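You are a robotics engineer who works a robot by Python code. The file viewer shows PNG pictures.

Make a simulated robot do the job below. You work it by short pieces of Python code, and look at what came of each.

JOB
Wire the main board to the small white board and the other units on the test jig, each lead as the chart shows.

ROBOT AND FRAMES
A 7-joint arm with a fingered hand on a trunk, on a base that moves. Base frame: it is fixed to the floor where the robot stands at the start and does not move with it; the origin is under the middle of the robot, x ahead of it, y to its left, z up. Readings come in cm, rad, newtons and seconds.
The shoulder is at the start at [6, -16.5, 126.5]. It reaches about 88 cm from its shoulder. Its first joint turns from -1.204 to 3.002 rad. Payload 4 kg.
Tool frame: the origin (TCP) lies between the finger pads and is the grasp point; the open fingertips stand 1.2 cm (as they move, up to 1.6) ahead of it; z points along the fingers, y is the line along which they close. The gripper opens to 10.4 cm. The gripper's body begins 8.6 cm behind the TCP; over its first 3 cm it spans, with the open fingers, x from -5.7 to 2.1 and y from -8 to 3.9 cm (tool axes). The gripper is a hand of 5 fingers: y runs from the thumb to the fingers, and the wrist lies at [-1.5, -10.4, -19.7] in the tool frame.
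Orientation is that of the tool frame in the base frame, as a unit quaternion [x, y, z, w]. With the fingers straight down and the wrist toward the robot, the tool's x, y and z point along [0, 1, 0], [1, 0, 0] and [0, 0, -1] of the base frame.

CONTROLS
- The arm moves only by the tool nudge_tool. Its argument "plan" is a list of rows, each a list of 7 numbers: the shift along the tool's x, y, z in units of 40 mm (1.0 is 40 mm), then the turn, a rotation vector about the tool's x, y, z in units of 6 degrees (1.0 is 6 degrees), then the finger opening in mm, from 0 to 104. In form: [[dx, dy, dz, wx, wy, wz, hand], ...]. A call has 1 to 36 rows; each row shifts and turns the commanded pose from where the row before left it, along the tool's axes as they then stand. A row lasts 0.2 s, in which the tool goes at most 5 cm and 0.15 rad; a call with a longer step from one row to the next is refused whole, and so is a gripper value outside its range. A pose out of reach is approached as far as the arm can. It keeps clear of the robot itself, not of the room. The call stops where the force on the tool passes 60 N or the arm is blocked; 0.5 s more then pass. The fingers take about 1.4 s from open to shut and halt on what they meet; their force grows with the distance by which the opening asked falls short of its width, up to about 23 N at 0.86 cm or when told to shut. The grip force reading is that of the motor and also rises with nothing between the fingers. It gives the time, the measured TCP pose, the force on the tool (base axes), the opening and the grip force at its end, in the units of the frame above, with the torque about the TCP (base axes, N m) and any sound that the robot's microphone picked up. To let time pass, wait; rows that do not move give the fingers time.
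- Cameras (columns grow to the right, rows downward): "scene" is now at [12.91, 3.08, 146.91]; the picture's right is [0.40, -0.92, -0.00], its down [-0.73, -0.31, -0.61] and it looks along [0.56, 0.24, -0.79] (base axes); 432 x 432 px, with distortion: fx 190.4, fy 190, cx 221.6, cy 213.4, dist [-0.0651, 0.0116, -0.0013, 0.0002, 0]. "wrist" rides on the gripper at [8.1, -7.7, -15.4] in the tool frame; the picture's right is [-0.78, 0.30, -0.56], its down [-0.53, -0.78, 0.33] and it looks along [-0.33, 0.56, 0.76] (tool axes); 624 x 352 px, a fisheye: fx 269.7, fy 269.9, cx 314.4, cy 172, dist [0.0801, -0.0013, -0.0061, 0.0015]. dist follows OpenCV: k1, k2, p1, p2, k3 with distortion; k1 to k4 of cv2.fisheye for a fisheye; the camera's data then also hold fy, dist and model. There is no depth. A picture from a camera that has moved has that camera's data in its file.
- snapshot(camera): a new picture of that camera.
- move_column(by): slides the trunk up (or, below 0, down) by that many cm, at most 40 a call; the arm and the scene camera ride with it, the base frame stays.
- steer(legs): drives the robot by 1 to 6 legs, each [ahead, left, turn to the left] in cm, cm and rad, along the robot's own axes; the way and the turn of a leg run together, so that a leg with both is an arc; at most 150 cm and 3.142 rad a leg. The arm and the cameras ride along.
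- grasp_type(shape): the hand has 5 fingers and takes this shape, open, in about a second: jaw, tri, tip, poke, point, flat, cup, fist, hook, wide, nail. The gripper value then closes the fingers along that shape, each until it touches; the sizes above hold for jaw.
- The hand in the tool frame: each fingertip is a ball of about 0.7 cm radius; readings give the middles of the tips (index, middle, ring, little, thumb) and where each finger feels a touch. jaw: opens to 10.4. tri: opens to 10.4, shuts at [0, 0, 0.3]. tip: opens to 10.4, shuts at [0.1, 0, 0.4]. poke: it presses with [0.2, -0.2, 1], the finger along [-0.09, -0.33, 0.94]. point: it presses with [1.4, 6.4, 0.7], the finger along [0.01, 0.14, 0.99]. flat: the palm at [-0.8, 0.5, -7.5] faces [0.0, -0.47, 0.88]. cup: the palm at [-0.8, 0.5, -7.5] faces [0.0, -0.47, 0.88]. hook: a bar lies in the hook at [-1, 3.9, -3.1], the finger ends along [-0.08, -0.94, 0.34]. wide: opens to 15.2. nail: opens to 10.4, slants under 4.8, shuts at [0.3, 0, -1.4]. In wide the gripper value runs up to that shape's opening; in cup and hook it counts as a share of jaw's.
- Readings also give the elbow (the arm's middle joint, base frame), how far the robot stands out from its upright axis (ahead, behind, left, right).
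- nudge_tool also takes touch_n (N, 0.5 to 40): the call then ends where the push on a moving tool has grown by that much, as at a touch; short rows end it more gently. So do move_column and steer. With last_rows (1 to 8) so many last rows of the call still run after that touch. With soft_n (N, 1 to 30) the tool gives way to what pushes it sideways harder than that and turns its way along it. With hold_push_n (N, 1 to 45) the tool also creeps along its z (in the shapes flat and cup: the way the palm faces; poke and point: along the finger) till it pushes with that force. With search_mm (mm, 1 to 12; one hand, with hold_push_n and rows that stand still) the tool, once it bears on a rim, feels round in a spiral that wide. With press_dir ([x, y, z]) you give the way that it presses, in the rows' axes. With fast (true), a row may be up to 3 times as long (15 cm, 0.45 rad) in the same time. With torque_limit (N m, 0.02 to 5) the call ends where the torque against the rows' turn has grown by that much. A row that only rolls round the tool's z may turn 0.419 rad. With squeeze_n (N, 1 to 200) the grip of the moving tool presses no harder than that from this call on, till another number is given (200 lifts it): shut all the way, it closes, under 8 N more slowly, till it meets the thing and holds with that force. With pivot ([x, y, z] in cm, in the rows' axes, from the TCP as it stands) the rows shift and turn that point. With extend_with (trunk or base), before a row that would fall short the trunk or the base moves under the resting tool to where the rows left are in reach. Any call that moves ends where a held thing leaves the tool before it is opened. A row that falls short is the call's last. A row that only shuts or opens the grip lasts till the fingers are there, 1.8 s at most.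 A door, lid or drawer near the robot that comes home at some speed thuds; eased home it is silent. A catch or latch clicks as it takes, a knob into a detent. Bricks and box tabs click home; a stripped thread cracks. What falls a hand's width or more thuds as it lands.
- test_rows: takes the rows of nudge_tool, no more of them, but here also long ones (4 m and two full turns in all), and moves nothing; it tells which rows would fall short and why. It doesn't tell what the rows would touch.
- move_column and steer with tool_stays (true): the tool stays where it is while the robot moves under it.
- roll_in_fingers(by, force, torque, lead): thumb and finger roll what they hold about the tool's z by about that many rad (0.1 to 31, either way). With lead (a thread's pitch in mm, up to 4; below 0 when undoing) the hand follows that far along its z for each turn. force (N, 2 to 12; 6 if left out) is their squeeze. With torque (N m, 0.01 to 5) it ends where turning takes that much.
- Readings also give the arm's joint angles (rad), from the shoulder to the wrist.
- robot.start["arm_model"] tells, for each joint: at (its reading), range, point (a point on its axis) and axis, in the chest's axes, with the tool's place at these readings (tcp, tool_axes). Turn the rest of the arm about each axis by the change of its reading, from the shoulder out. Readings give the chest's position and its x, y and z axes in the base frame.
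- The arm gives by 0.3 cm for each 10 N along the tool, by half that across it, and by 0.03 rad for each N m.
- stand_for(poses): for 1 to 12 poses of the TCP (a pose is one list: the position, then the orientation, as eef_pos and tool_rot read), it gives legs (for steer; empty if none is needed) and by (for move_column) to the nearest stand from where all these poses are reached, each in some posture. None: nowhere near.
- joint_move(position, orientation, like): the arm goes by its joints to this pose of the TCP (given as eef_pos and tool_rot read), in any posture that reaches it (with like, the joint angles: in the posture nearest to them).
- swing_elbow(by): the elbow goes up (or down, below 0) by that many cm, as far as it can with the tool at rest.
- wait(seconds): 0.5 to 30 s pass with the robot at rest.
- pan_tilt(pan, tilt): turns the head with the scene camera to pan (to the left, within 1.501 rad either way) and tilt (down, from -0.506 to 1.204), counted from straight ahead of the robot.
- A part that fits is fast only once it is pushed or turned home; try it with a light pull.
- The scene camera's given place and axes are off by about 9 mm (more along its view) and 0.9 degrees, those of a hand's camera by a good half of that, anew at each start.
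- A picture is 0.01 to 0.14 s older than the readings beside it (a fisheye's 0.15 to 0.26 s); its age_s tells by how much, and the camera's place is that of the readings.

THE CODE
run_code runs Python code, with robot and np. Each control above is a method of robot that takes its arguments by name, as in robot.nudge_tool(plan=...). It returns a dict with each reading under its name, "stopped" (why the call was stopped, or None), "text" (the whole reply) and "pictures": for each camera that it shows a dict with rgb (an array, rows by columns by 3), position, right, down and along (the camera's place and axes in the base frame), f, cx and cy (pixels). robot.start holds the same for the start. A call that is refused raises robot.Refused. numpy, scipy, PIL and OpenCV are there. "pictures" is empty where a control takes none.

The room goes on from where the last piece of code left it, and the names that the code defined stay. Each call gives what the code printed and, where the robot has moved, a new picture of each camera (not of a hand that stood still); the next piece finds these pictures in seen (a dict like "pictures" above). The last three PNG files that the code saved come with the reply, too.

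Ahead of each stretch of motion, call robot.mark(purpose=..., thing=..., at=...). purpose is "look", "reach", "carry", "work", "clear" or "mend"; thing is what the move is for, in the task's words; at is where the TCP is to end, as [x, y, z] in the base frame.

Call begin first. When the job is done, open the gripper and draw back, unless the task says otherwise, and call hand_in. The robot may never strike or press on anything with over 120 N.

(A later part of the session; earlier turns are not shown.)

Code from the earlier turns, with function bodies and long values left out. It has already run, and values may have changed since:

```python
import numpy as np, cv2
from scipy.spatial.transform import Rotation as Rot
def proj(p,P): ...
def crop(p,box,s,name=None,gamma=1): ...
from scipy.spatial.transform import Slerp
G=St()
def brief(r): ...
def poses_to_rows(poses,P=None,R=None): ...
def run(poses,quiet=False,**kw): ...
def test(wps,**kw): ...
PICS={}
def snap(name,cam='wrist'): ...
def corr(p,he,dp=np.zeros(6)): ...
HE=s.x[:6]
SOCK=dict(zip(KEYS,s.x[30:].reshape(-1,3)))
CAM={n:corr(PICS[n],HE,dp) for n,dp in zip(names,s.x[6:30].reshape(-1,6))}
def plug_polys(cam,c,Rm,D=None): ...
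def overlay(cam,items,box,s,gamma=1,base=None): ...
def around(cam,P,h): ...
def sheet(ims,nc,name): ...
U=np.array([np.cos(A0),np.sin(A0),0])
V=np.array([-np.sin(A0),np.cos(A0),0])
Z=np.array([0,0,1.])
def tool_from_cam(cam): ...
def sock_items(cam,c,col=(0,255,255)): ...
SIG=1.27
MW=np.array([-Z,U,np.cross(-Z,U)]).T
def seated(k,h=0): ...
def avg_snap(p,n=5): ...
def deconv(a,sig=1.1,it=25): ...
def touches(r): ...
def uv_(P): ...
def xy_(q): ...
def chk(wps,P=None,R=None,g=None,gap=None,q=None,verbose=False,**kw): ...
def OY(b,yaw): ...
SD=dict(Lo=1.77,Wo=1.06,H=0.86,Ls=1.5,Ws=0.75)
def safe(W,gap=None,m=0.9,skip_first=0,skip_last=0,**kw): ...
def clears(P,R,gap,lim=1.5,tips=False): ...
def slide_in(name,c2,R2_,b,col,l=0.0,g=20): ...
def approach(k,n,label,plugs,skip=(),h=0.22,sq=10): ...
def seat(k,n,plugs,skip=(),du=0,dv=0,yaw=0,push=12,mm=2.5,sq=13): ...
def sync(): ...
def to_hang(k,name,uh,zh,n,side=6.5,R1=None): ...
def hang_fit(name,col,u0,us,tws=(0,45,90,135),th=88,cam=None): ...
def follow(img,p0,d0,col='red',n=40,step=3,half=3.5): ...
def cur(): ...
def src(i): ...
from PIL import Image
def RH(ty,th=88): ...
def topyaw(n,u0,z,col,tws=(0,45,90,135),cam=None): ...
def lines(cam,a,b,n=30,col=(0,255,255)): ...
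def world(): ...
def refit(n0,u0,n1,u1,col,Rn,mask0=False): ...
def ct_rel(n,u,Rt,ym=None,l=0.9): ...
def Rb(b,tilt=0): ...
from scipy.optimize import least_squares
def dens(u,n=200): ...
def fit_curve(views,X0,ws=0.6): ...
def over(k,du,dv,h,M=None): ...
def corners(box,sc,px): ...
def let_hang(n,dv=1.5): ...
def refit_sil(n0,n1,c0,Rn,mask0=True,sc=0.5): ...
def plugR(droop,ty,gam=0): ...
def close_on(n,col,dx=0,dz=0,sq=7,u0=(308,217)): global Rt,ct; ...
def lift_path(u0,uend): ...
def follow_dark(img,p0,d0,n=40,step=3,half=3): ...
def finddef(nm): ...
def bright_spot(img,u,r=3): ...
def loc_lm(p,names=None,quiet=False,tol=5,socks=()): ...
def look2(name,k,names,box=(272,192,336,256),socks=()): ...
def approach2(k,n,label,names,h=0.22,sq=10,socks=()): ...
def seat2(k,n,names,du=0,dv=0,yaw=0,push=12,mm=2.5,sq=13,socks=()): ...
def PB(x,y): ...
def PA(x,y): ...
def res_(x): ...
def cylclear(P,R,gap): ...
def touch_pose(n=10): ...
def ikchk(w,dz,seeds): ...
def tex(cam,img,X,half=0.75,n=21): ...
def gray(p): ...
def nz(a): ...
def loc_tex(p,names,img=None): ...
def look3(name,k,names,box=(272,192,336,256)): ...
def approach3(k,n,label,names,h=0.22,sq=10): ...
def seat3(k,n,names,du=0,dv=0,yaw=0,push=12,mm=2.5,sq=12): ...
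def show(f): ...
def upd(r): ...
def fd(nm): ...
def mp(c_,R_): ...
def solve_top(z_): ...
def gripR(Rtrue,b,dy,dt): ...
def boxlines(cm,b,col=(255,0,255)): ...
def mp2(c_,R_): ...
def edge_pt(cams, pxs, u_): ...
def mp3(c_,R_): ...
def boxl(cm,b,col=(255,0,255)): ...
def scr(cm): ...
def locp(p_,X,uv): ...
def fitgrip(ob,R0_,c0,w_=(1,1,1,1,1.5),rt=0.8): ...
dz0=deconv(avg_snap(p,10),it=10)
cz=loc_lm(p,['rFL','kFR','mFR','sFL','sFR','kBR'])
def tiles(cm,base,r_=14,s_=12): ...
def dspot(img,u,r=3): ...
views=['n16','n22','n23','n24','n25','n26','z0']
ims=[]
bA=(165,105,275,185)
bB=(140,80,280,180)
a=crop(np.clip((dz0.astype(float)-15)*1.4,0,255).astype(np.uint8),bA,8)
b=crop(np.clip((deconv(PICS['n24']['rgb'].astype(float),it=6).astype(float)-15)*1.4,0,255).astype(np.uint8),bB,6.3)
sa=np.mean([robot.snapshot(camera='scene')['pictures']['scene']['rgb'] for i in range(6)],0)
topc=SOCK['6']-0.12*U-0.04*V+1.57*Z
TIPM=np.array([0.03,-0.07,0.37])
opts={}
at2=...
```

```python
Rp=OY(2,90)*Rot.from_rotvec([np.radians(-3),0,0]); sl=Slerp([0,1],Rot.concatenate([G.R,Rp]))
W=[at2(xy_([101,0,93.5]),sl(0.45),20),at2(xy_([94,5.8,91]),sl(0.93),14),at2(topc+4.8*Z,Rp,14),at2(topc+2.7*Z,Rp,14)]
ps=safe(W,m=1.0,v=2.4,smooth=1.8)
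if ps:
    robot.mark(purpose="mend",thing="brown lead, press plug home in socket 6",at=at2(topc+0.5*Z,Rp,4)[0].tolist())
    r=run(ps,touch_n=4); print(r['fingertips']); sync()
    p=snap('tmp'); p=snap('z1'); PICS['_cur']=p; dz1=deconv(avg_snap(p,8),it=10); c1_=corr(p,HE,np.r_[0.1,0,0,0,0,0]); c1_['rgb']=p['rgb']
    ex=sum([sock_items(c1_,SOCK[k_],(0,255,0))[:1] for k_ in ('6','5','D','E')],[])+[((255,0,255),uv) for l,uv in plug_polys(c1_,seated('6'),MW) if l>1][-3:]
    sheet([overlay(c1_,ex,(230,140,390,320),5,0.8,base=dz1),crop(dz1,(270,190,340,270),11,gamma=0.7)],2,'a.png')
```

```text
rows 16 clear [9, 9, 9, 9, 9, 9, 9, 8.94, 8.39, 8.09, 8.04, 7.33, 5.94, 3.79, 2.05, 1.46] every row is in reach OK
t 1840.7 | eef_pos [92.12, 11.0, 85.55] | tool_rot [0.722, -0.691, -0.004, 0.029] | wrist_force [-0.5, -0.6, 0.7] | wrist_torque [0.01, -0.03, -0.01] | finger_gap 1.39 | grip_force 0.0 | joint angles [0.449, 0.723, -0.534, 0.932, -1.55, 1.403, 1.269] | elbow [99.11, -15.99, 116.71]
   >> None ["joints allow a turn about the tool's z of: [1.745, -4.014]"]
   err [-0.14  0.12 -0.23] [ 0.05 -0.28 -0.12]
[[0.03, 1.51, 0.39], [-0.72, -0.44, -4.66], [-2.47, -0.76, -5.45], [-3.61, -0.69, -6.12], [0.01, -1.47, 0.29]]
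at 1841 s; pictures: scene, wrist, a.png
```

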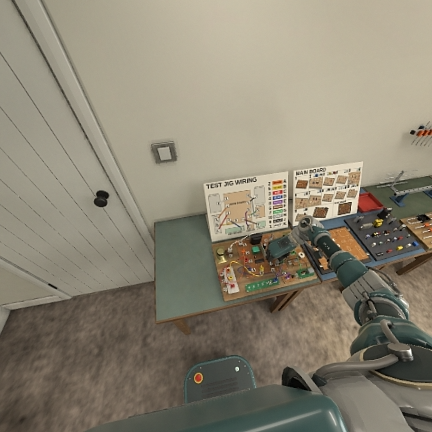

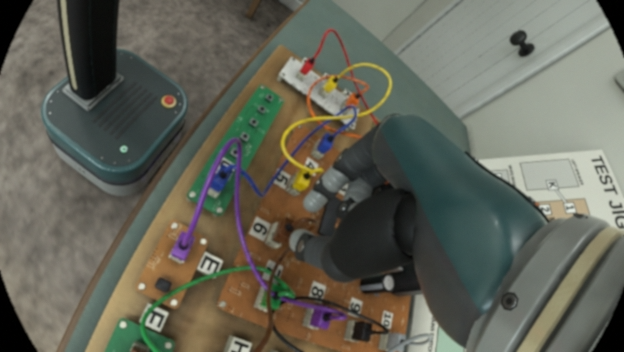

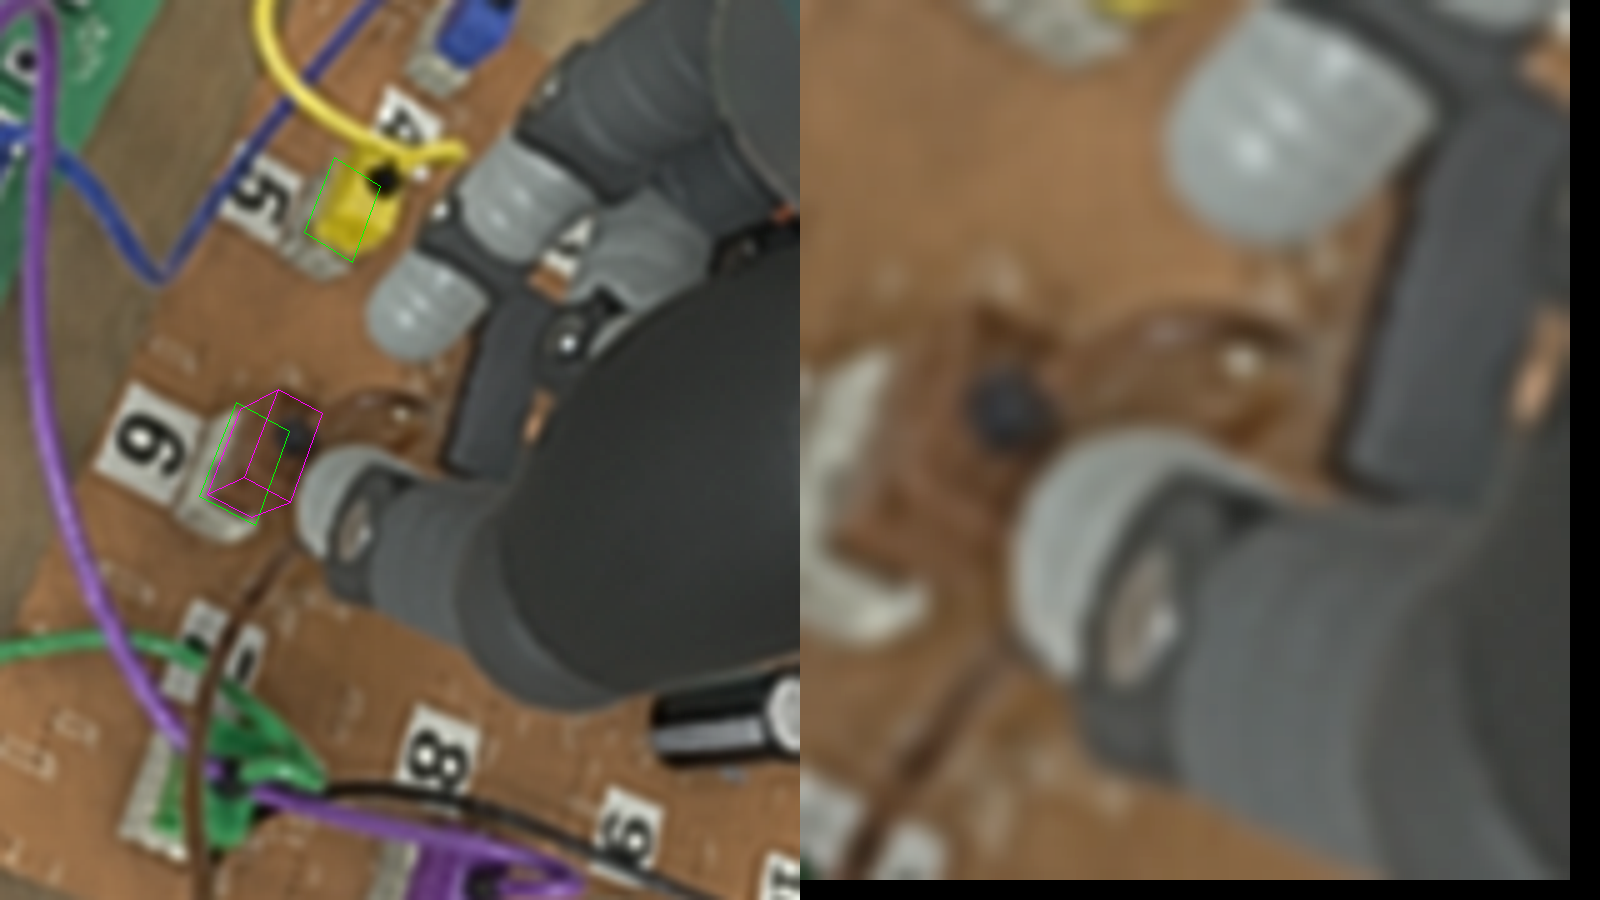

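```python
LZ=['kFR','kBR','rFL','rBL','mFR','sFL','sBL']; cam=loc_lm(p,LZ); CAM['z1']=cam; Pt,Rt_w=tool_from_cam(cam)
views=['n16','z1','n22','n23','n24','n25','n26','z0']
def relief3(k_,d0=np.zeros(3),views=views):
    X0_=SOCK[k_]+1.72*Z+d0; ob=[]
    for v in views:
        cm=CAM[v]; up=proj(cm,X0_)[0]; b_=dspot(PICS[v]['rgb'],up)
        if np.linalg.norm(b_-up)<3: ob.append((v,cm,b_))
    o=least_squares(lambda X_:np.concatenate([(proj(cm,X_)[0]-b_)*(2 if v in('n16','z1') else 1) for v,cm,b_ in ob]),X0_,loss='soft_l1',f_scale=0.5)
    print(k_,uv_(o.x-SOCK[k_]),[o_[0] for o_ in ob],round(np.std(o.fun),2)); return o.x
X6=relief3('6',-0.1*U+0.15*Z)
for k_ in ('5','4','D','E','8'): relief3(k_)
print('tip mid over socket',uv_(Pt+Rt_w.apply(TIPM)-SOCK['6']))
sheet([overlay(cam,[((255,0,255),uv) for l,uv in plug_polys(cam,seated(k_),MW) if l>1][-3:]+sock_items(cam,SOCK[k_],(0,255,0))[:1],around(cam,seated(k_),22),12,0.7,base=dz1) for k_ in ('6','5','E')],3,'a.png')
```

```text
loc d [-0.06 -0.02 -0.08] {'kFR': 0.0, 'kBR': 0.2, 'rFL': 0.3, 'rBL': 0.2, 'mFR': 0.6, 'sFL': 0.2, 'sBL': 0.1}
6 [-0.11 -0.16  1.94] ['n16', 'z1', 'n22', 'n23', 'n24', 'n25', 'n26', 'z0'] 0.98
5 [ 0.06 -0.14  1.71] ['n16', 'z1', 'n22', 'n23', 'n24', 'n25', 'n26', 'z0'] 0.51
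4 [ 0.   -0.18  1.82] ['n16', 'z1', 'n22', 'n23', 'n24', 'n25', 'n26', 'z0'] 0.37
D [ 0.22 -0.04  1.87] ['n16', 'z1', 'n22', 'n23', 'n24', 'n25', 'n26', 'z0'] 0.51
E [ 0.14 -0.12  1.67] ['n16', 'n22', 'n23', 'n24', 'n25', 'n26', 'z0'] 0.99
8 [-0.06 -0.14  1.64] ['n16', 'n22', 'n23', 'n24', 'n25', 'n26', 'z0'] 0.58
tip mid over socket [-0.14  0.13  4.  ]
at 1841 s; pictures: a.png
```

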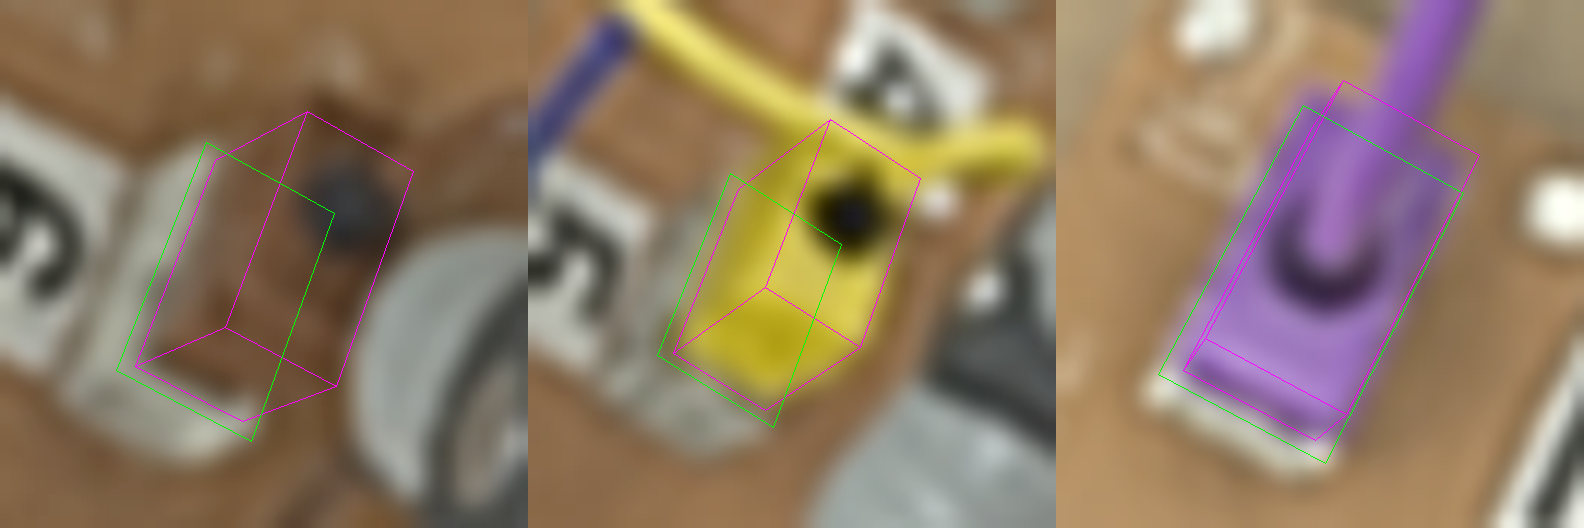

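```python
sync(); cur=Pt+Rt_w.apply(TIPM); tgt=SOCK['6']-0.10*U-0.03*V
dxy=tgt-cur; dxy[2]=0; P0=G.P.copy(); R0_=G.R; h0=cur[2]-SOCK['6'][2]
ps=[(P0+dxy-0.4*Z,R0_,9),(P0+dxy-0.8*Z,R0_,5),(P0+dxy-(h0-2.8)*Z,R0_,3),(P0+dxy-(h0-2.8)*Z,R0_,3)]+[(P0+dxy-(h0-2.8+0.08*i)*Z,R0_,3) for i in range(1,13)]
r=upd(robot.nudge_tool(plan=poses_to_rows(ps),touch_n=2.5)); G.g=3; brief(r); print(r['fingertips'])
def lookz(n):
    global cam,Pt,Rt_w
    p=snap('tmp'); p=snap(n); PICS['_cur']=p; cam=loc_lm(p,LZ); CAM[n]=cam; Pt,Rt_w=tool_from_cam(cam); d_=deconv(avg_snap(p,6),it=10); tp_=np.array(G.r['fingertips'])
    print('index',uv_(Pt+Rt_w.apply(tp_[0])-SOCK['6']),'thumb',uv_(Pt+Rt_w.apply(tp_[4])-SOCK['6']),[None if t_ is None else uv_(Pt+Rt_w.apply(t_)-SOCK['6']) for t_ in touches(G.r)])
    sheet([overlay(cam,[((255,0,255),uv) for l,uv in plug_polys(cam,seated('6'),MW) if l>1][-3:]+sock_items(cam,SOCK['6'],(0,255,0))[:1],around(cam,seated('6'),30),12,0.7,base=d_),crop(d_,around(cam,seated('6'),30),12,gamma=0.7)],2,'a.png')
lookz('z2')
```

```text
t 1843.1 | eef_pos [92.14, 10.76, 84.34] | tool_rot [0.722, -0.691, -0.005, 0.031] | wrist_force [0.0, 0.3, 2.0] | wrist_torque [0.01, -0.01, -0.01] | finger_gap 0.42 | grip_force 9.1 | joint angles [0.454, 0.705, -0.541, 0.885, -1.55, 1.395, 1.234] | elbow [98.63, -15.62, 116.73]
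   >> stopped in row 9: the force on the tool changed by as much as was asked; the commanded pose now lies on the row's line, as far along as the tool got ["joints allow a turn about the tool's z of: [1.745, -4.014]", "stopped in row 9: the force on the tool changed by as much as was asked; the commanded pose now lies on the row's line, as far along as the tool got"]
[[0.27, 0.49, 0.28], [-0.88, -0.32, -5.82], [-2.49, -0.63, -6.35], [-3.63, -0.57, -7.01], [0.17, -0.83, 0.3]]
loc d [ 0.18 -0.03 -0.15] {'kFR': 0.1, 'kBR': 0.1, 'rFL': 0.2, 'rBL': 0.2, 'sFL': 0.1}
index [-0.61 -0.46  2.96] thumb [ 0.7  -0.37  2.86] [None, None, None, None, None]
at 1843 s; pictures: scene, wrist, a.png
```

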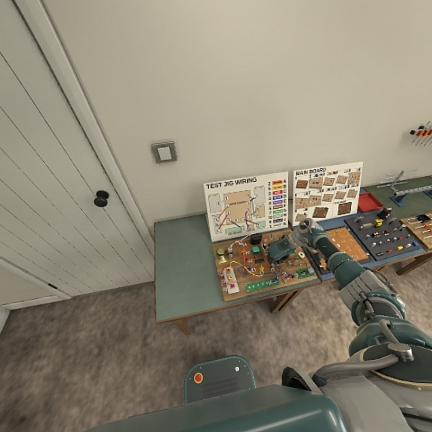

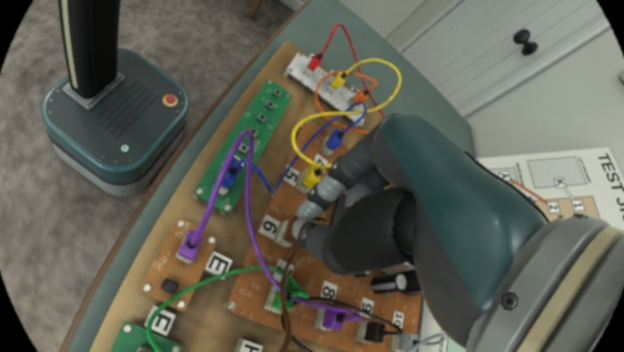

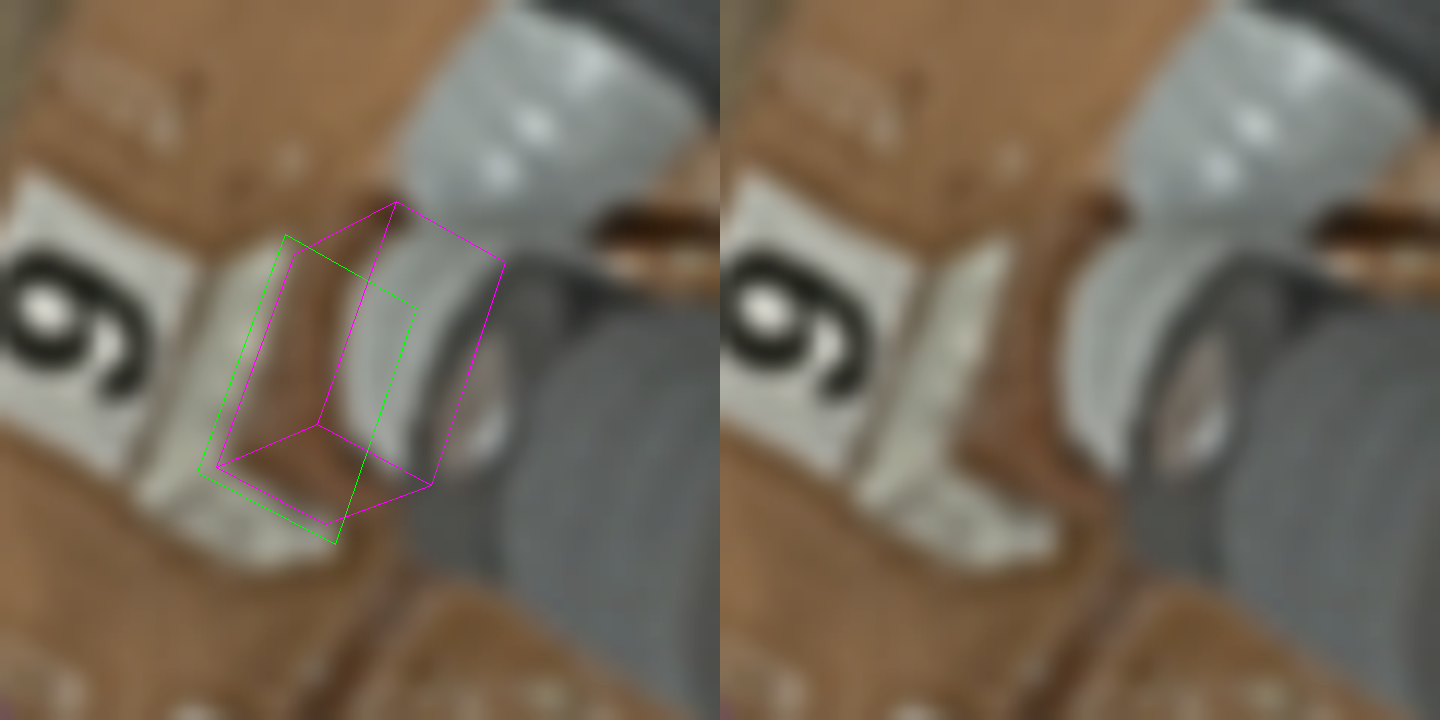

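```python
sync(); cur=Pt+Rt_w.apply(np.array([0.05,-0.03,0.35])); print(uv_(cur-SOCK['6'])); dxy=tgt-cur; dxy[2]=0; P0=G.P.copy(); R0_=G.R
ps=[(P0+0.25*Z,R0_,8),(P0+dxy+0.25*Z,R0_,8),(P0+dxy+0.1*Z,R0_,8),(P0+dxy-0.1*Z,R0_,8)]+[(P0+dxy-(0.1+0.09*i)*Z,R0_,8) for i in range(1,14)]
r=upd(robot.nudge_tool(plan=poses_to_rows(ps),touch_n=2.5)); G.g=8; brief(r); print(r['fingertips']); lookz('z3')
```

```text
[-0.1  -0.25  2.85]
t 1846.2 | eef_pos [92.24, 10.9, 83.66] | tool_rot [0.722, -0.691, -0.005, 0.031] | wrist_force [1.3, -0.6, 3.3] | wrist_torque [-0.03, -0.07, -0.01] | finger_gap 0.72 | grip_force 0.0 | joint angles [0.469, 0.688, -0.55, 0.843, -1.555, 1.389, 1.21] | elbow [98.47, -15.25, 116.75]
   >> stopped in row 13: the force on the tool changed by as much as was asked; the commanded pose now lies on the row's line, as far along as the tool got ['touch: [-, -, -, -, [0.02, -0.95, 0.88]]', "joints allow a turn about the tool's z of: [1.745, -4.014]", "stopped in row 13: the force on the tool changed by as much as was asked; the commanded pose now lies on the row's line, as far along as the tool got"]
[[0.09, 1.17, 0.4], [-0.95, -0.41, -4.71], [-2.55, -0.74, -5.46], [-3.59, -0.86, -6.29], [-0.05, -1.22, 0.22]]
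loc d [ 0.12  0.08 -0.05] {'kFR': 0.1, 'kBR': 0.0, 'rFL': 0.2, 'rBL': 0.1}
index [-1.29 -0.09  2.24] thumb [1.11 0.05 2.29] [None, None, None, None, array([ 0.8 , -0.04,  1.65])]
at 1846 s; pictures: scene, wrist, a.png
```

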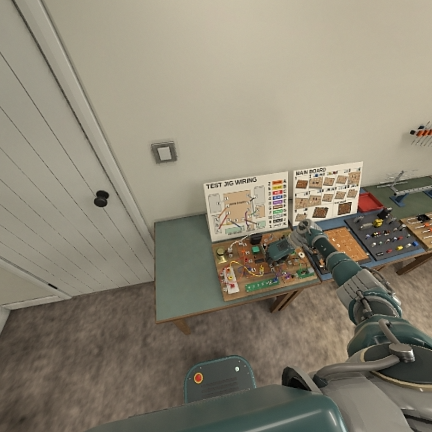

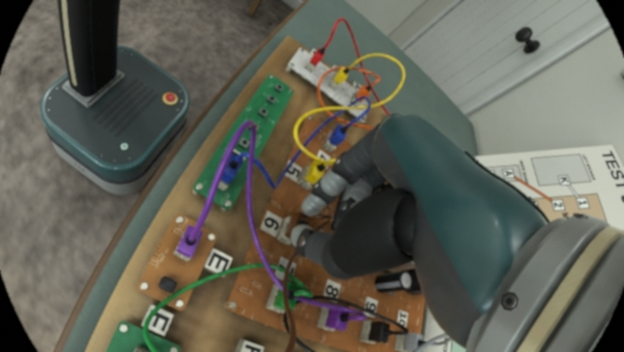

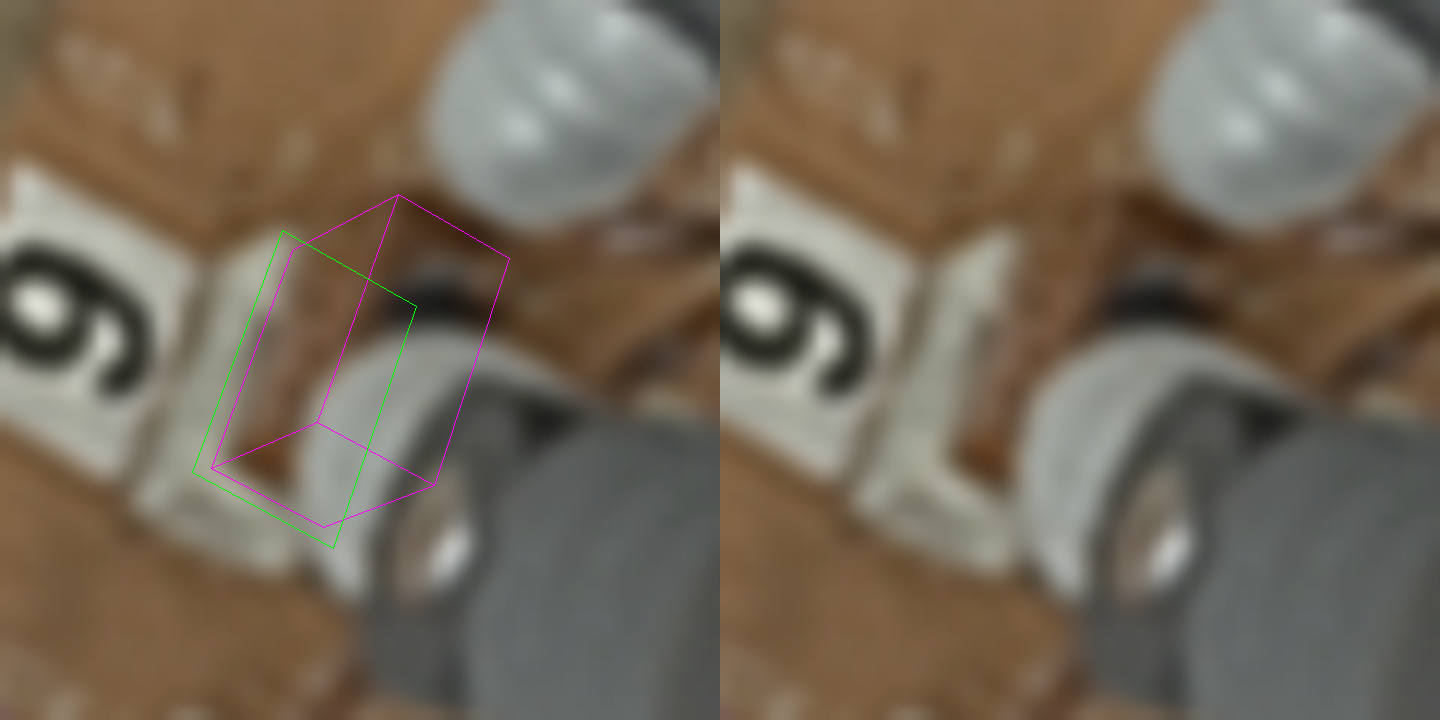

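```python
sync(); dn=G.R.inv().apply([0,0,-1.]).tolist()
robot.mark(purpose="work",thing="brown lead, press plug home in socket 6",at=(G.P-0.3*Z).tolist())
r=upd(robot.nudge_tool(plan=[[0,0,0,0,0,0,0]]*7,hold_push_n=14,press_dir=dn,squeeze_n=5)); G.g=0; brief(r); print(r['fingertips']); lookz('z4')
```

```text
SOUND 1848.2 ['heard: snap']
t 1848.2 | eef_pos [92.19, 11.18, 83.4] | tool_rot [0.722, -0.691, -0.005, 0.03] | wrist_force [2.5, -0.7, 14.2] | wrist_torque [-0.02, -0.15, -0.02] | finger_gap 0.0 | grip_force 5.5 | joint angles [0.483, 0.677, -0.553, 0.812, -1.557, 1.388, 1.192] | elbow [97.95, -14.53, 116.8]
   >> None ['mean force: [2.4, -0.3, 11.26]', 'touch: [[-0.07, 0.57, 0.97], -, -, -, [0.02, -0.74, 0.98]]', "joints allow a turn about the tool's z of: [1.745, -4.014]", 'heard: snap']
[[0.25, 0.37, 0.44], [-0.92, -0.27, -5.57], [-2.55, -0.57, -6.32], [-3.54, -0.77, -7.02], [0.17, -0.8, 0.38]]
loc d [ 0.05 -0.01  0.07] {'kFR': 0.2, 'kBR': 0.2, 'rFL': 0.4, 'rBL': 0.0, 'mFR': 1.3, 'sFL': 0.3}
index [-0.44 -0.1   1.9 ] thumb [ 0.73 -0.02  1.89] [array([-0.67,  0.2 ,  1.37]), None, None, None, array([0.64, 0.11, 1.29])]
at 1848 s; pictures: scene, wrist, a.png
```

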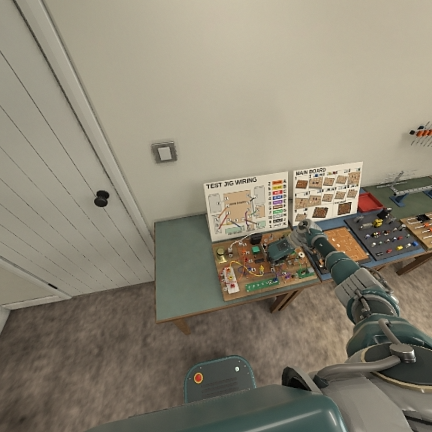

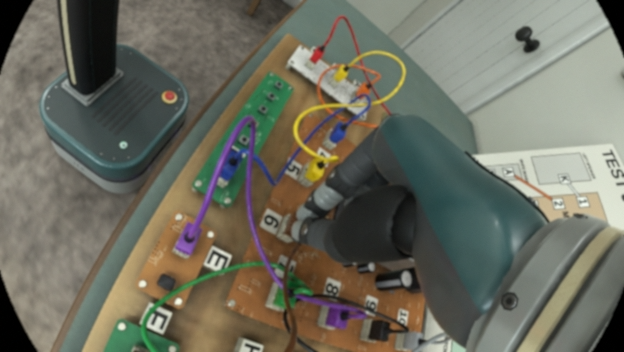

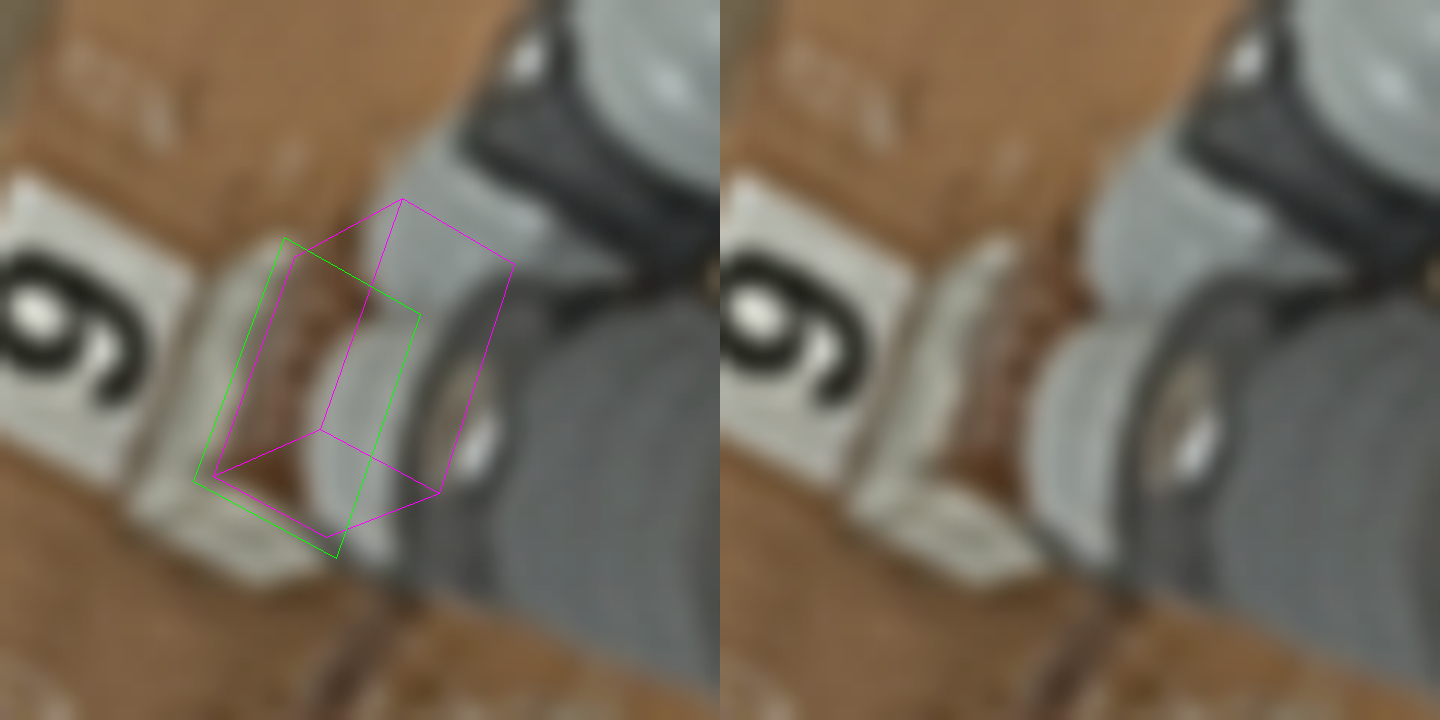

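```python
sync(); P0=G.P.copy(); R0_=G.R
W0=[(P0+1.2*Z,R0_,14),(P0+3.5*Z,R0_,18),(P0+6.5*Z-1.5*V,R0_,24)]
robot.mark(purpose="clear",thing="brown lead, plug in socket 6",at=(P0+13*Z-14*V+3*U).tolist())
r=run([(P0+0.15*Z,R0_,13)],quiet=True); sync(); G.g=13
ps=safe(W0,m=0.5,skip_first=2,v=2.0)
if ps:
    r=run(ps,touch_n=25); sync()
    p=snap('tmp'); p=snap('z5'); PICS['_cur']=p; cam=loc_lm(p,LZ); CAM['z5']=cam; dz5=deconv(avg_snap(p,10),it=10)
    sheet([overlay(cam,[((255,0,255),uv) for l,uv in plug_polys(cam,seated(k_),MW) if l>1][-3:]+sock_items(cam,SOCK[k_],(0,255,0))[:1],around(cam,seated(k_),17),12,0.7,base=dz5) for k_ in ('6','5','4','D','E','A','B','C')],4,'a.png')
```

```text
rows 6 clear [-0.47, 0.78, 2.44, 4.04, 5.21, 5.61] every row is in reach OK
t 1852.2 | eef_pos [92.27, 9.67, 89.53] | tool_rot [0.722, -0.691, -0.006, 0.031] | wrist_force [0.0, 0.2, -0.3] | wrist_torque [-0.01, -0.01, 0.0] | finger_gap 2.44 | grip_force 0.0 | joint angles [0.379, 0.833, -0.511, 1.148, -1.494, 1.408, 1.389] | elbow [101.8, -18.34, 118.69]
   >> None ["joints allow a turn about the tool's z of: [1.745, -4.189]"]
   err [ 0.01 -0.01 -0.37] [-0.    0.16 -0.  ]
loc d [ 0.06  0.22 -0.1 ] {'kFR': 0.3, 'kBR': 0.2, 'rFL': 0.3, 'rBL': 0.0, 'mFR': 0.6, 'sFL': 0.2, 'sBL': 0.2}
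at 1852 s; pictures: scene, wrist, a.png
```

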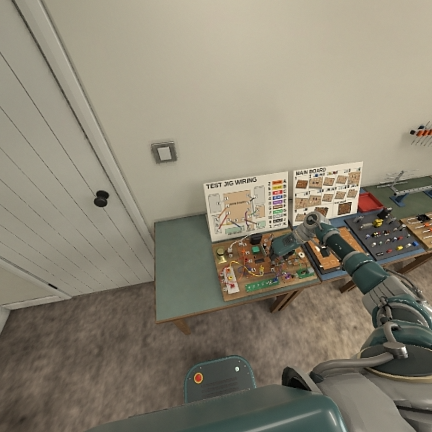

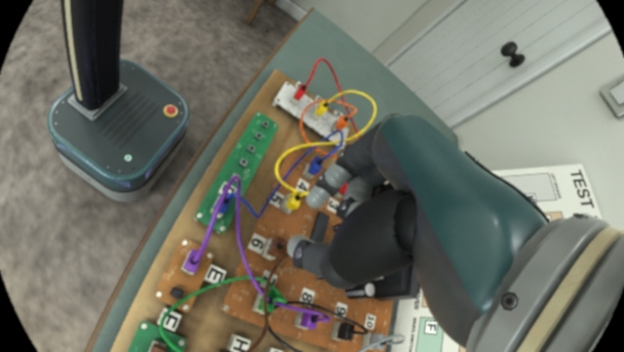

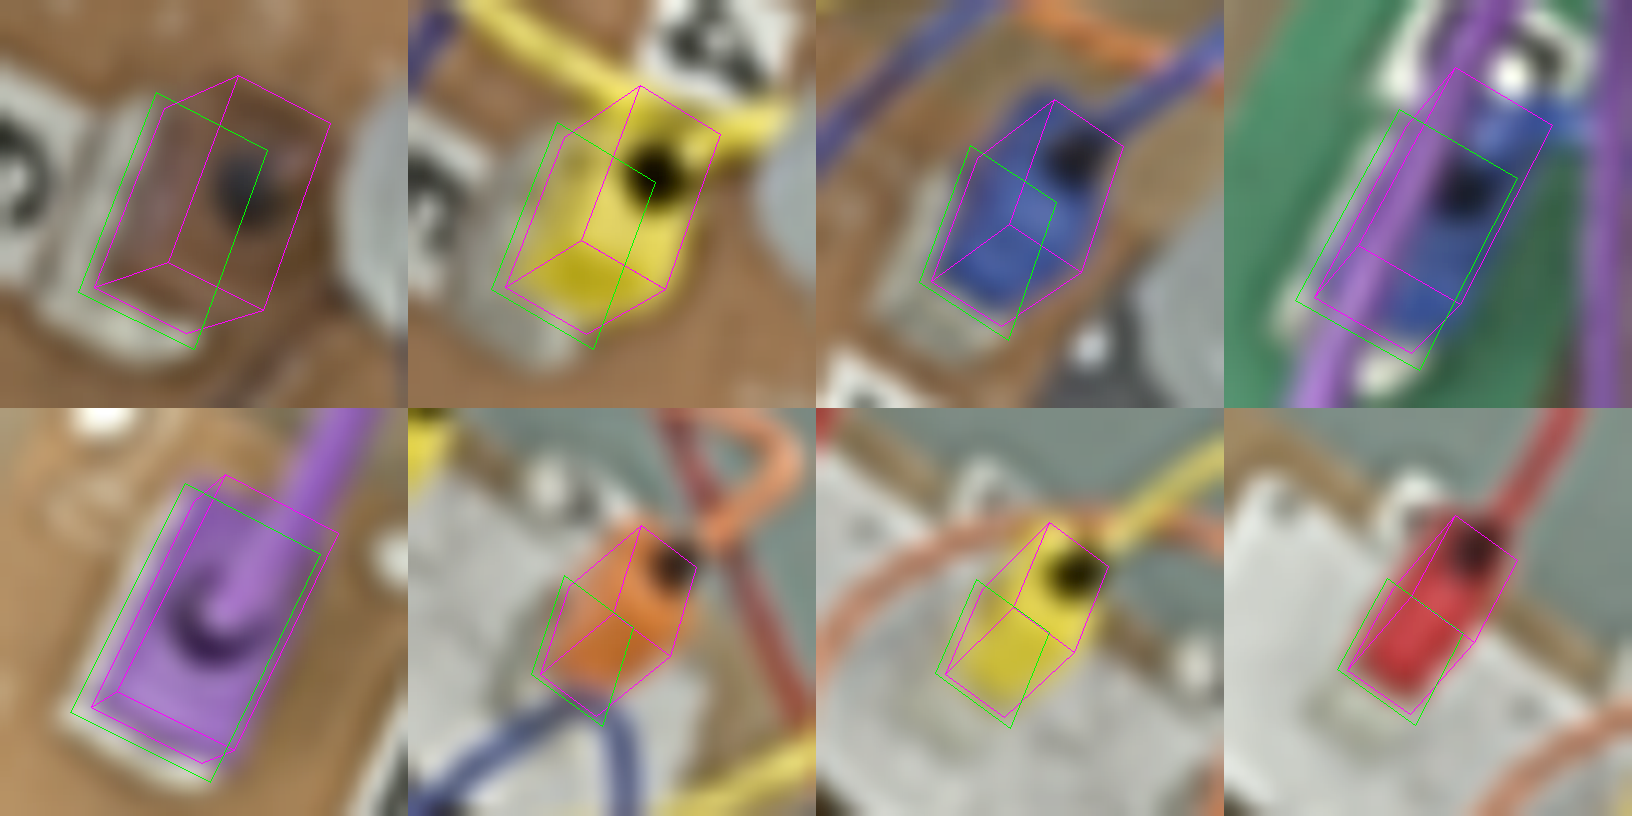

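```python
print(fd('sock_items')); print(fd('plugparts')); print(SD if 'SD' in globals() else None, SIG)
def boxfaces(c,Rm,h):
    out=[]
    for ax in range(3):
        for s_ in (-1,1):
            o1,o2=[a for a in range(3) if a!=ax]; n=Rm[:,ax]*s_
            out.append((np.array([c+n*h[ax]+Rm[:,o1]*h[o1]*a+Rm[:,o2]*h[o2]*b for a,b in((-1,-1),(1,-1),(1,1),(-1,1))]),n))
    return out
BM=np.array([U,V,Z]).T
def model(k_,x):
    Rl=Rot.from_rotvec(x[1]*V-x[2]*U).as_matrix()@BM; piv=SOCK[k_]-0.3*Z; at=lambda h:piv+x[0]*Z+Rl[:,2]*(0.3+h)
    S=boxfaces(SOCK[k_]-0.41*Z,BM,(0.95,0.6,0.41)); slot=[(np.array([SOCK[k_]+a*0.75*U+b*0.34*V for a,b in((-1,-1),(1,-1),(1,1),(-1,1))]),Z)]
    B_=boxfaces(at(0.68),Rl,(0.795,0.42,0.68)); an=np.arange(12)*np.pi/6; ring=lambda h,r:at(h)+r*(np.cos(an)[:,None]*Rl[:,0]+np.sin(an)[:,None]*Rl[:,1])
    return S,slot,B_,np.r_[ring(1.36,0.27),ring(1.86,0.15)]
SS=6; HW=17
def render(cm,k_,x,off,org):
    S,slot,B_,rel=model(k_,x); L=np.zeros((2*HW*SS,2*HW*SS),np.uint8); o=np.array(cm['position']); lab=0
    def px(P): return np.round(((proj(cm,P)+off-org+0.5)*SS-0.5)*16).astype(np.int32)
    for P,n in S+slot+B_:
        lab+=1
        if n@(o-P[0])>0: cv2.fillConvexPoly(L,px(P),lab,shift=4)
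    cv2.fillConvexPoly(L,cv2.convexHull(px(rel)),14,shift=4); return L
def design(L,labs,sg=1.05):
    M=np.stack([cv2.GaussianBlur(cv2.resize((L==l).astype(np.float32),(2*HW*2,2*HW*2),interpolation=cv2.INTER_AREA),(0,0),sg*2).reshape(2*HW,2,2*HW,2).mean((1,3)) for l in labs],-1); return M
gy,gx=np.mgrid[-1:1:2j*HW,-1:1:2j*HW]
def fitplug(k_,vs,x0=(0.05,0,0),ret=False):
    data=[]
    for v in vs:
        cm=CAM[v]; c_=proj(cm,SOCK[k_]+0.55*Z)[0]; org=np.round(c_).astype(int)-HW
        if org.min()<0 or org[0]+2*HW>624 or org[1]+2*HW>352: continue
        I=PICS[v]['rgb'][org[1]:org[1]+2*HW,org[0]:org[0]+2*HW].astype(np.float32); L=render(cm,k_,np.array(x0),np.zeros(2),org)
        labs=[0]+[l for l in range(1,15) if (L==l).sum()>SS*SS*3 and l!=7]+[7]; m=cv2.dilate((cv2.resize((L>0).astype(np.float32),(2*HW,2*HW),interpolation=cv2.INTER_AREA)>0.3).astype(np.uint8),np.ones((5,5),np.uint8))>0
        data.append([v,cm,org,I,labs,m,np.ones(m.sum())])
    def res1(d_,x,off,pred=False):
        v,cm,org,I,labs,m,w=d_; M=design(render(cm,k_,x,off,org),labs); A=np.concatenate([M[...,:-1],M[...,:1]*np.stack([gx,gy,gx*gy,gx*gx,gy*gy],-1)],-1); y=I-M[...,-1:]*45
        c=np.linalg.lstsq(np.r_[A[m]*w[:,None],0.02*np.eye(A.shape[-1])],np.r_[y[m]*w[:,None],np.zeros((A.shape[-1],3))],rcond=None)[0]
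        if pred: return A@c+M[...,-1:]*45
        return (A[m]@c-y[m])
    x=np.array(x0,float); offs=np.zeros((len(data),2))
    for it in range(9):
        rows=[];rh=[]
        for i,d_ in enumerate(data):
            r0=res1(d_,x,offs[i]); e=np.linalg.norm(r0,axis=1); d_[6]=1/np.sqrt(1+(e/18)**2); w=d_[6][:,None]; r0=res1(d_,x,offs[i]); J=np.zeros((r0.size,3+2*len(data)))
            for j,h in enumerate((0.05,0.025,0.025)): dx=np.zeros(3); dx[j]=h; J[:,j]=((res1(d_,x+dx,offs[i])-res1(d_,x-dx,offs[i]))*w).ravel()/(2*h)
            for j in range(2): dx=np.zeros(2); dx[j]=0.35; J[:,3+2*i+j]=((res1(d_,x,offs[i]+dx)-res1(d_,x,offs[i]-dx))*w).ravel()/0.7
            rows.append(J); rh.append((r0*w).ravel())
        J=np.concatenate(rows); r_=np.concatenate(rh); Pm_=np.diag(np.r_[0,100,100,np.full(2*len(data),25.)]); z=np.r_[x,offs.ravel()]
        st_=-np.linalg.solve(J.T@J+Pm_**2,J.T@r_+Pm_**2@z)*1.2; x+=st_[:3]; offs+=st_[3:].reshape(-1,2)
    print(k_,'dz %.2f lean_u %.1f lean_v %.1f'%(x[0],np.degrees(x[1]),np.degrees(x[2])),'rms %.1f'%np.sqrt(np.mean(r_**2)),[d_[0] for d_ in data],np.abs(offs).max().round(1))
    if ret: return [np.concatenate([d_[3],np.clip(res1(d_,x,offs[i],True),0,255)*d_[5][...,None]],0).astype(np.uint8) for i,d_ in enumerate(data)]
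import time as _t; t0=_t.time()
ims=fitplug('6',['n16','n22','n24','z0','z1'],ret=True); print(_t.time()-t0)
Image.fromarray(np.concatenate(ims,1)).resize((len(ims)*34*9,68*9),Image.BICUBIC).save('a.png')
```

```text
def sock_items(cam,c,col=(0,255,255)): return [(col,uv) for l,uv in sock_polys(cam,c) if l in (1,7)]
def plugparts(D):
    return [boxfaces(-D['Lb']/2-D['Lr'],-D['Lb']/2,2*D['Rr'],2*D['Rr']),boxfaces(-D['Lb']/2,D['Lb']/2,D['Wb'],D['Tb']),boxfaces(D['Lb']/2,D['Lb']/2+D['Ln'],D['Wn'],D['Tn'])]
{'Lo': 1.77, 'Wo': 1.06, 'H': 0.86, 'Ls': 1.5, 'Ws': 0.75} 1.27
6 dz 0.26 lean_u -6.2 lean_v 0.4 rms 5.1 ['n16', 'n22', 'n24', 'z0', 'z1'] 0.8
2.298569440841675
at 1852 s; pictures: a.png
```

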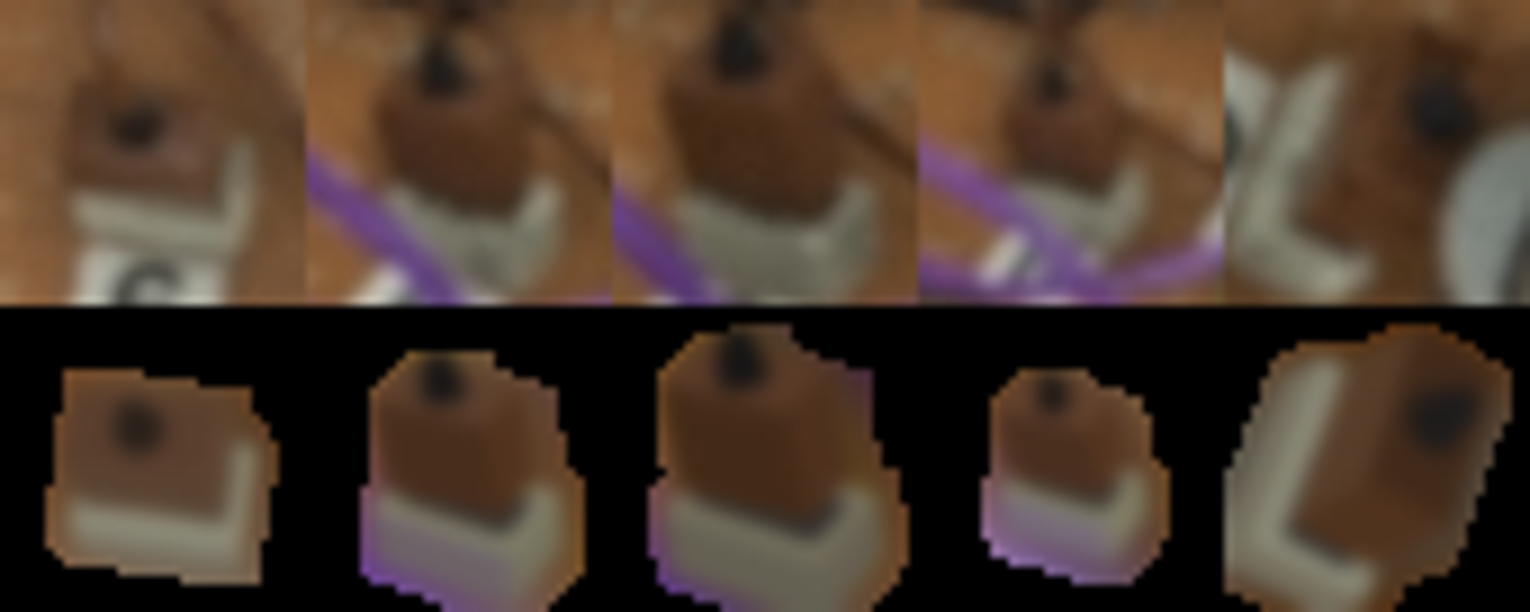

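```python
def model(k_,x):
    Rl=Rot.from_rotvec(x[1]*V-x[2]*U).as_matrix()@BM; piv=SOCK[k_]-0.3*Z; at=lambda h:piv+x[0]*Z+Rl[:,2]*(0.3+h)
    S=boxfaces(SOCK[k_]-0.43*Z,BM,(0.9,0.55,0.43)); slot=[(np.array([SOCK[k_]+a*0.73*U+b*0.34*V for a,b in((-1,-1),(1,-1),(1,1),(-1,1))]),Z)]
    B_=boxfaces(at(0.68),Rl,(0.795,0.42,0.68)); an=np.arange(12)*np.pi/6; ring=lambda h,r:at(h)+r*(np.cos(an)[:,None]*Rl[:,0]+np.sin(an)[:,None]*Rl[:,1])
    return S,slot,B_,np.r_[ring(1.36,0.27),ring(1.86,0.15)]
HW=19; gy,gx=np.mgrid[-1:1:2j*HW,-1:1:2j*HW]; SIG0=1.2
fitplug('6',['n16','n22','n24','z0','z1']); fitplug('6',['z5'])
VS={'1':['n9','n11','n16','n22','n24','n26'],'K':['n9','n11','n16','n22','n24','n26'],'2':['n9','n11','n16','n22','n24','n26'],'3':['n9','n11','n16','n22','n24','n26'],
'4':['n9','n11','n16','n22','z0','z1','z5'],'5':['n9','n11','n16','n22','z1','z5'],'A':['n9','n11','n16','n22','n24','n26','z1'],'B':['n9','n11','n16','n22','n24','n26','z1'],'C':['n9','n11','n16','n22','n24','n26','z1','z5'],
'D':['n9','n11','n16','n22','n24','n26','z0'],'E':['n16','n22','n24','n26','z0','z5'],'F':['z0'],'7':['n16','n22','n24','n26','z0'],'8':['n16','n22','n24','z0','z1','z5'],'9':['n16','n22','z0','z1','z5'],'10':['n16','n22','n26','z0','z5'],'J':['n22','n24','n26','z0'],'G':['n22','n24','n26','z0'],'H':['n22','n24','n26','z0']}
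for k_ in ['1','K','2','3','4','5','A','B','C','D']: fitplug(k_,VS[k_])
```

```text
6 dz 0.28 lean_u -6.3 lean_v -0.5 rms 5.0 ['n16', 'n22', 'n24', 'z0', 'z1'] 0.5
6 dz 0.07 lean_u 1.0 lean_v 0.4 rms 5.1 ['z5'] 0.5
1 dz 0.26 lean_u 2.4 lean_v -4.3 rms 5.6 ['n9', 'n11', 'n16', 'n22', 'n24', 'n26'] 1.0
K dz 0.20 lean_u 6.9 lean_v 1.8 rms 6.0 ['n9', 'n11', 'n16', 'n22', 'n24', 'n26'] 1.0
2 dz 0.31 lean_u 5.1 lean_v -6.4 rms 4.7 ['n9', 'n11', 'n16', 'n22', 'n24', 'n26'] 1.6
3 dz 0.01 lean_u -1.6 lean_v -1.3 rms 5.3 ['n9', 'n11', 'n16', 'n22', 'n24', 'n26'] 1.0
4 dz -0.04 lean_u -3.8 lean_v -2.3 rms 5.1 ['n9', 'n11', 'n16', 'n22', 'z0', 'z1', 'z5'] 1.5
5 dz 0.25 lean_u 4.1 lean_v -5.7 rms 6.7 ['n9', 'n11', 'n16', 'n22', 'z1', 'z5'] 1.4
A dz 0.23 lean_u -1.9 lean_v 0.3 rms 5.8 ['n9', 'n11', 'n16', 'n22', 'n24', 'n26', 'z1'] 1.5
B dz 0.17 lean_u 3.3 lean_v 0.4 rms 6.0 ['n9', 'n11', 'n16', 'n22', 'n24', 'n26', 'z1'] 1.2
C dz 0.09 lean_u -7.2 lean_v -1.3 rms 6.0 ['n9', 'n11', 'n16', 'n22', 'n24', 'n26', 'z1', 'z5'] 1.5
D dz 0.20 lean_u 1.5 lean_v -1.3 rms 5.8 ['n9', 'n11', 'n16', 'n22', 'n24', 'n26', 'z0'] 1.8
at 1852 s; pictures: none, as the robot has not moved
```

```python
for k_ in ['E','F','7','8','9','10','J','G','H']: fitplug(k_,VS[k_])
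```

```text
E dz -0.09 lean_u 0.4 lean_v -1.8 rms 5.8 ['n16', 'n22', 'n24', 'n26', 'z0', 'z5'] 1.4
F dz 0.04 lean_u -0.3 lean_v -0.3 rms 4.5 ['z0'] 0.7
7 dz 0.00 lean_u -4.4 lean_v -4.7 rms 5.8 ['n16', 'n22', 'n24', 'n26', 'z0'] 1.2
8 dz -0.06 lean_u -2.1 lean_v -1.3 rms 6.0 ['n16', 'n22', 'n24', 'z0', 'z1', 'z5'] 1.0
9 dz -0.05 lean_u -1.8 lean_v 0.9 rms 4.9 ['n16', 'n22', 'z0', 'z1', 'z5'] 0.8
10 dz 0.35 lean_u -0.9 lean_v -7.0 rms 5.6 ['n16', 'n22', 'n26', 'z0'] 0.9
J dz -0.13 lean_u -1.8 lean_v 12.2 rms 5.7 ['n22', 'n24', 'n26', 'z0'] 0.8
G dz -0.01 lean_u -1.7 lean_v -2.6 rms 7.4 ['n22', 'n24', 'n26', 'z0'] 1.0
H dz -0.24 lean_u -0.3 lean_v 13.8 rms 6.8 ['n22', 'n24', 'n26', 'z0'] 1.5
at 1852 s; pictures: none, as the robot has not moved
```

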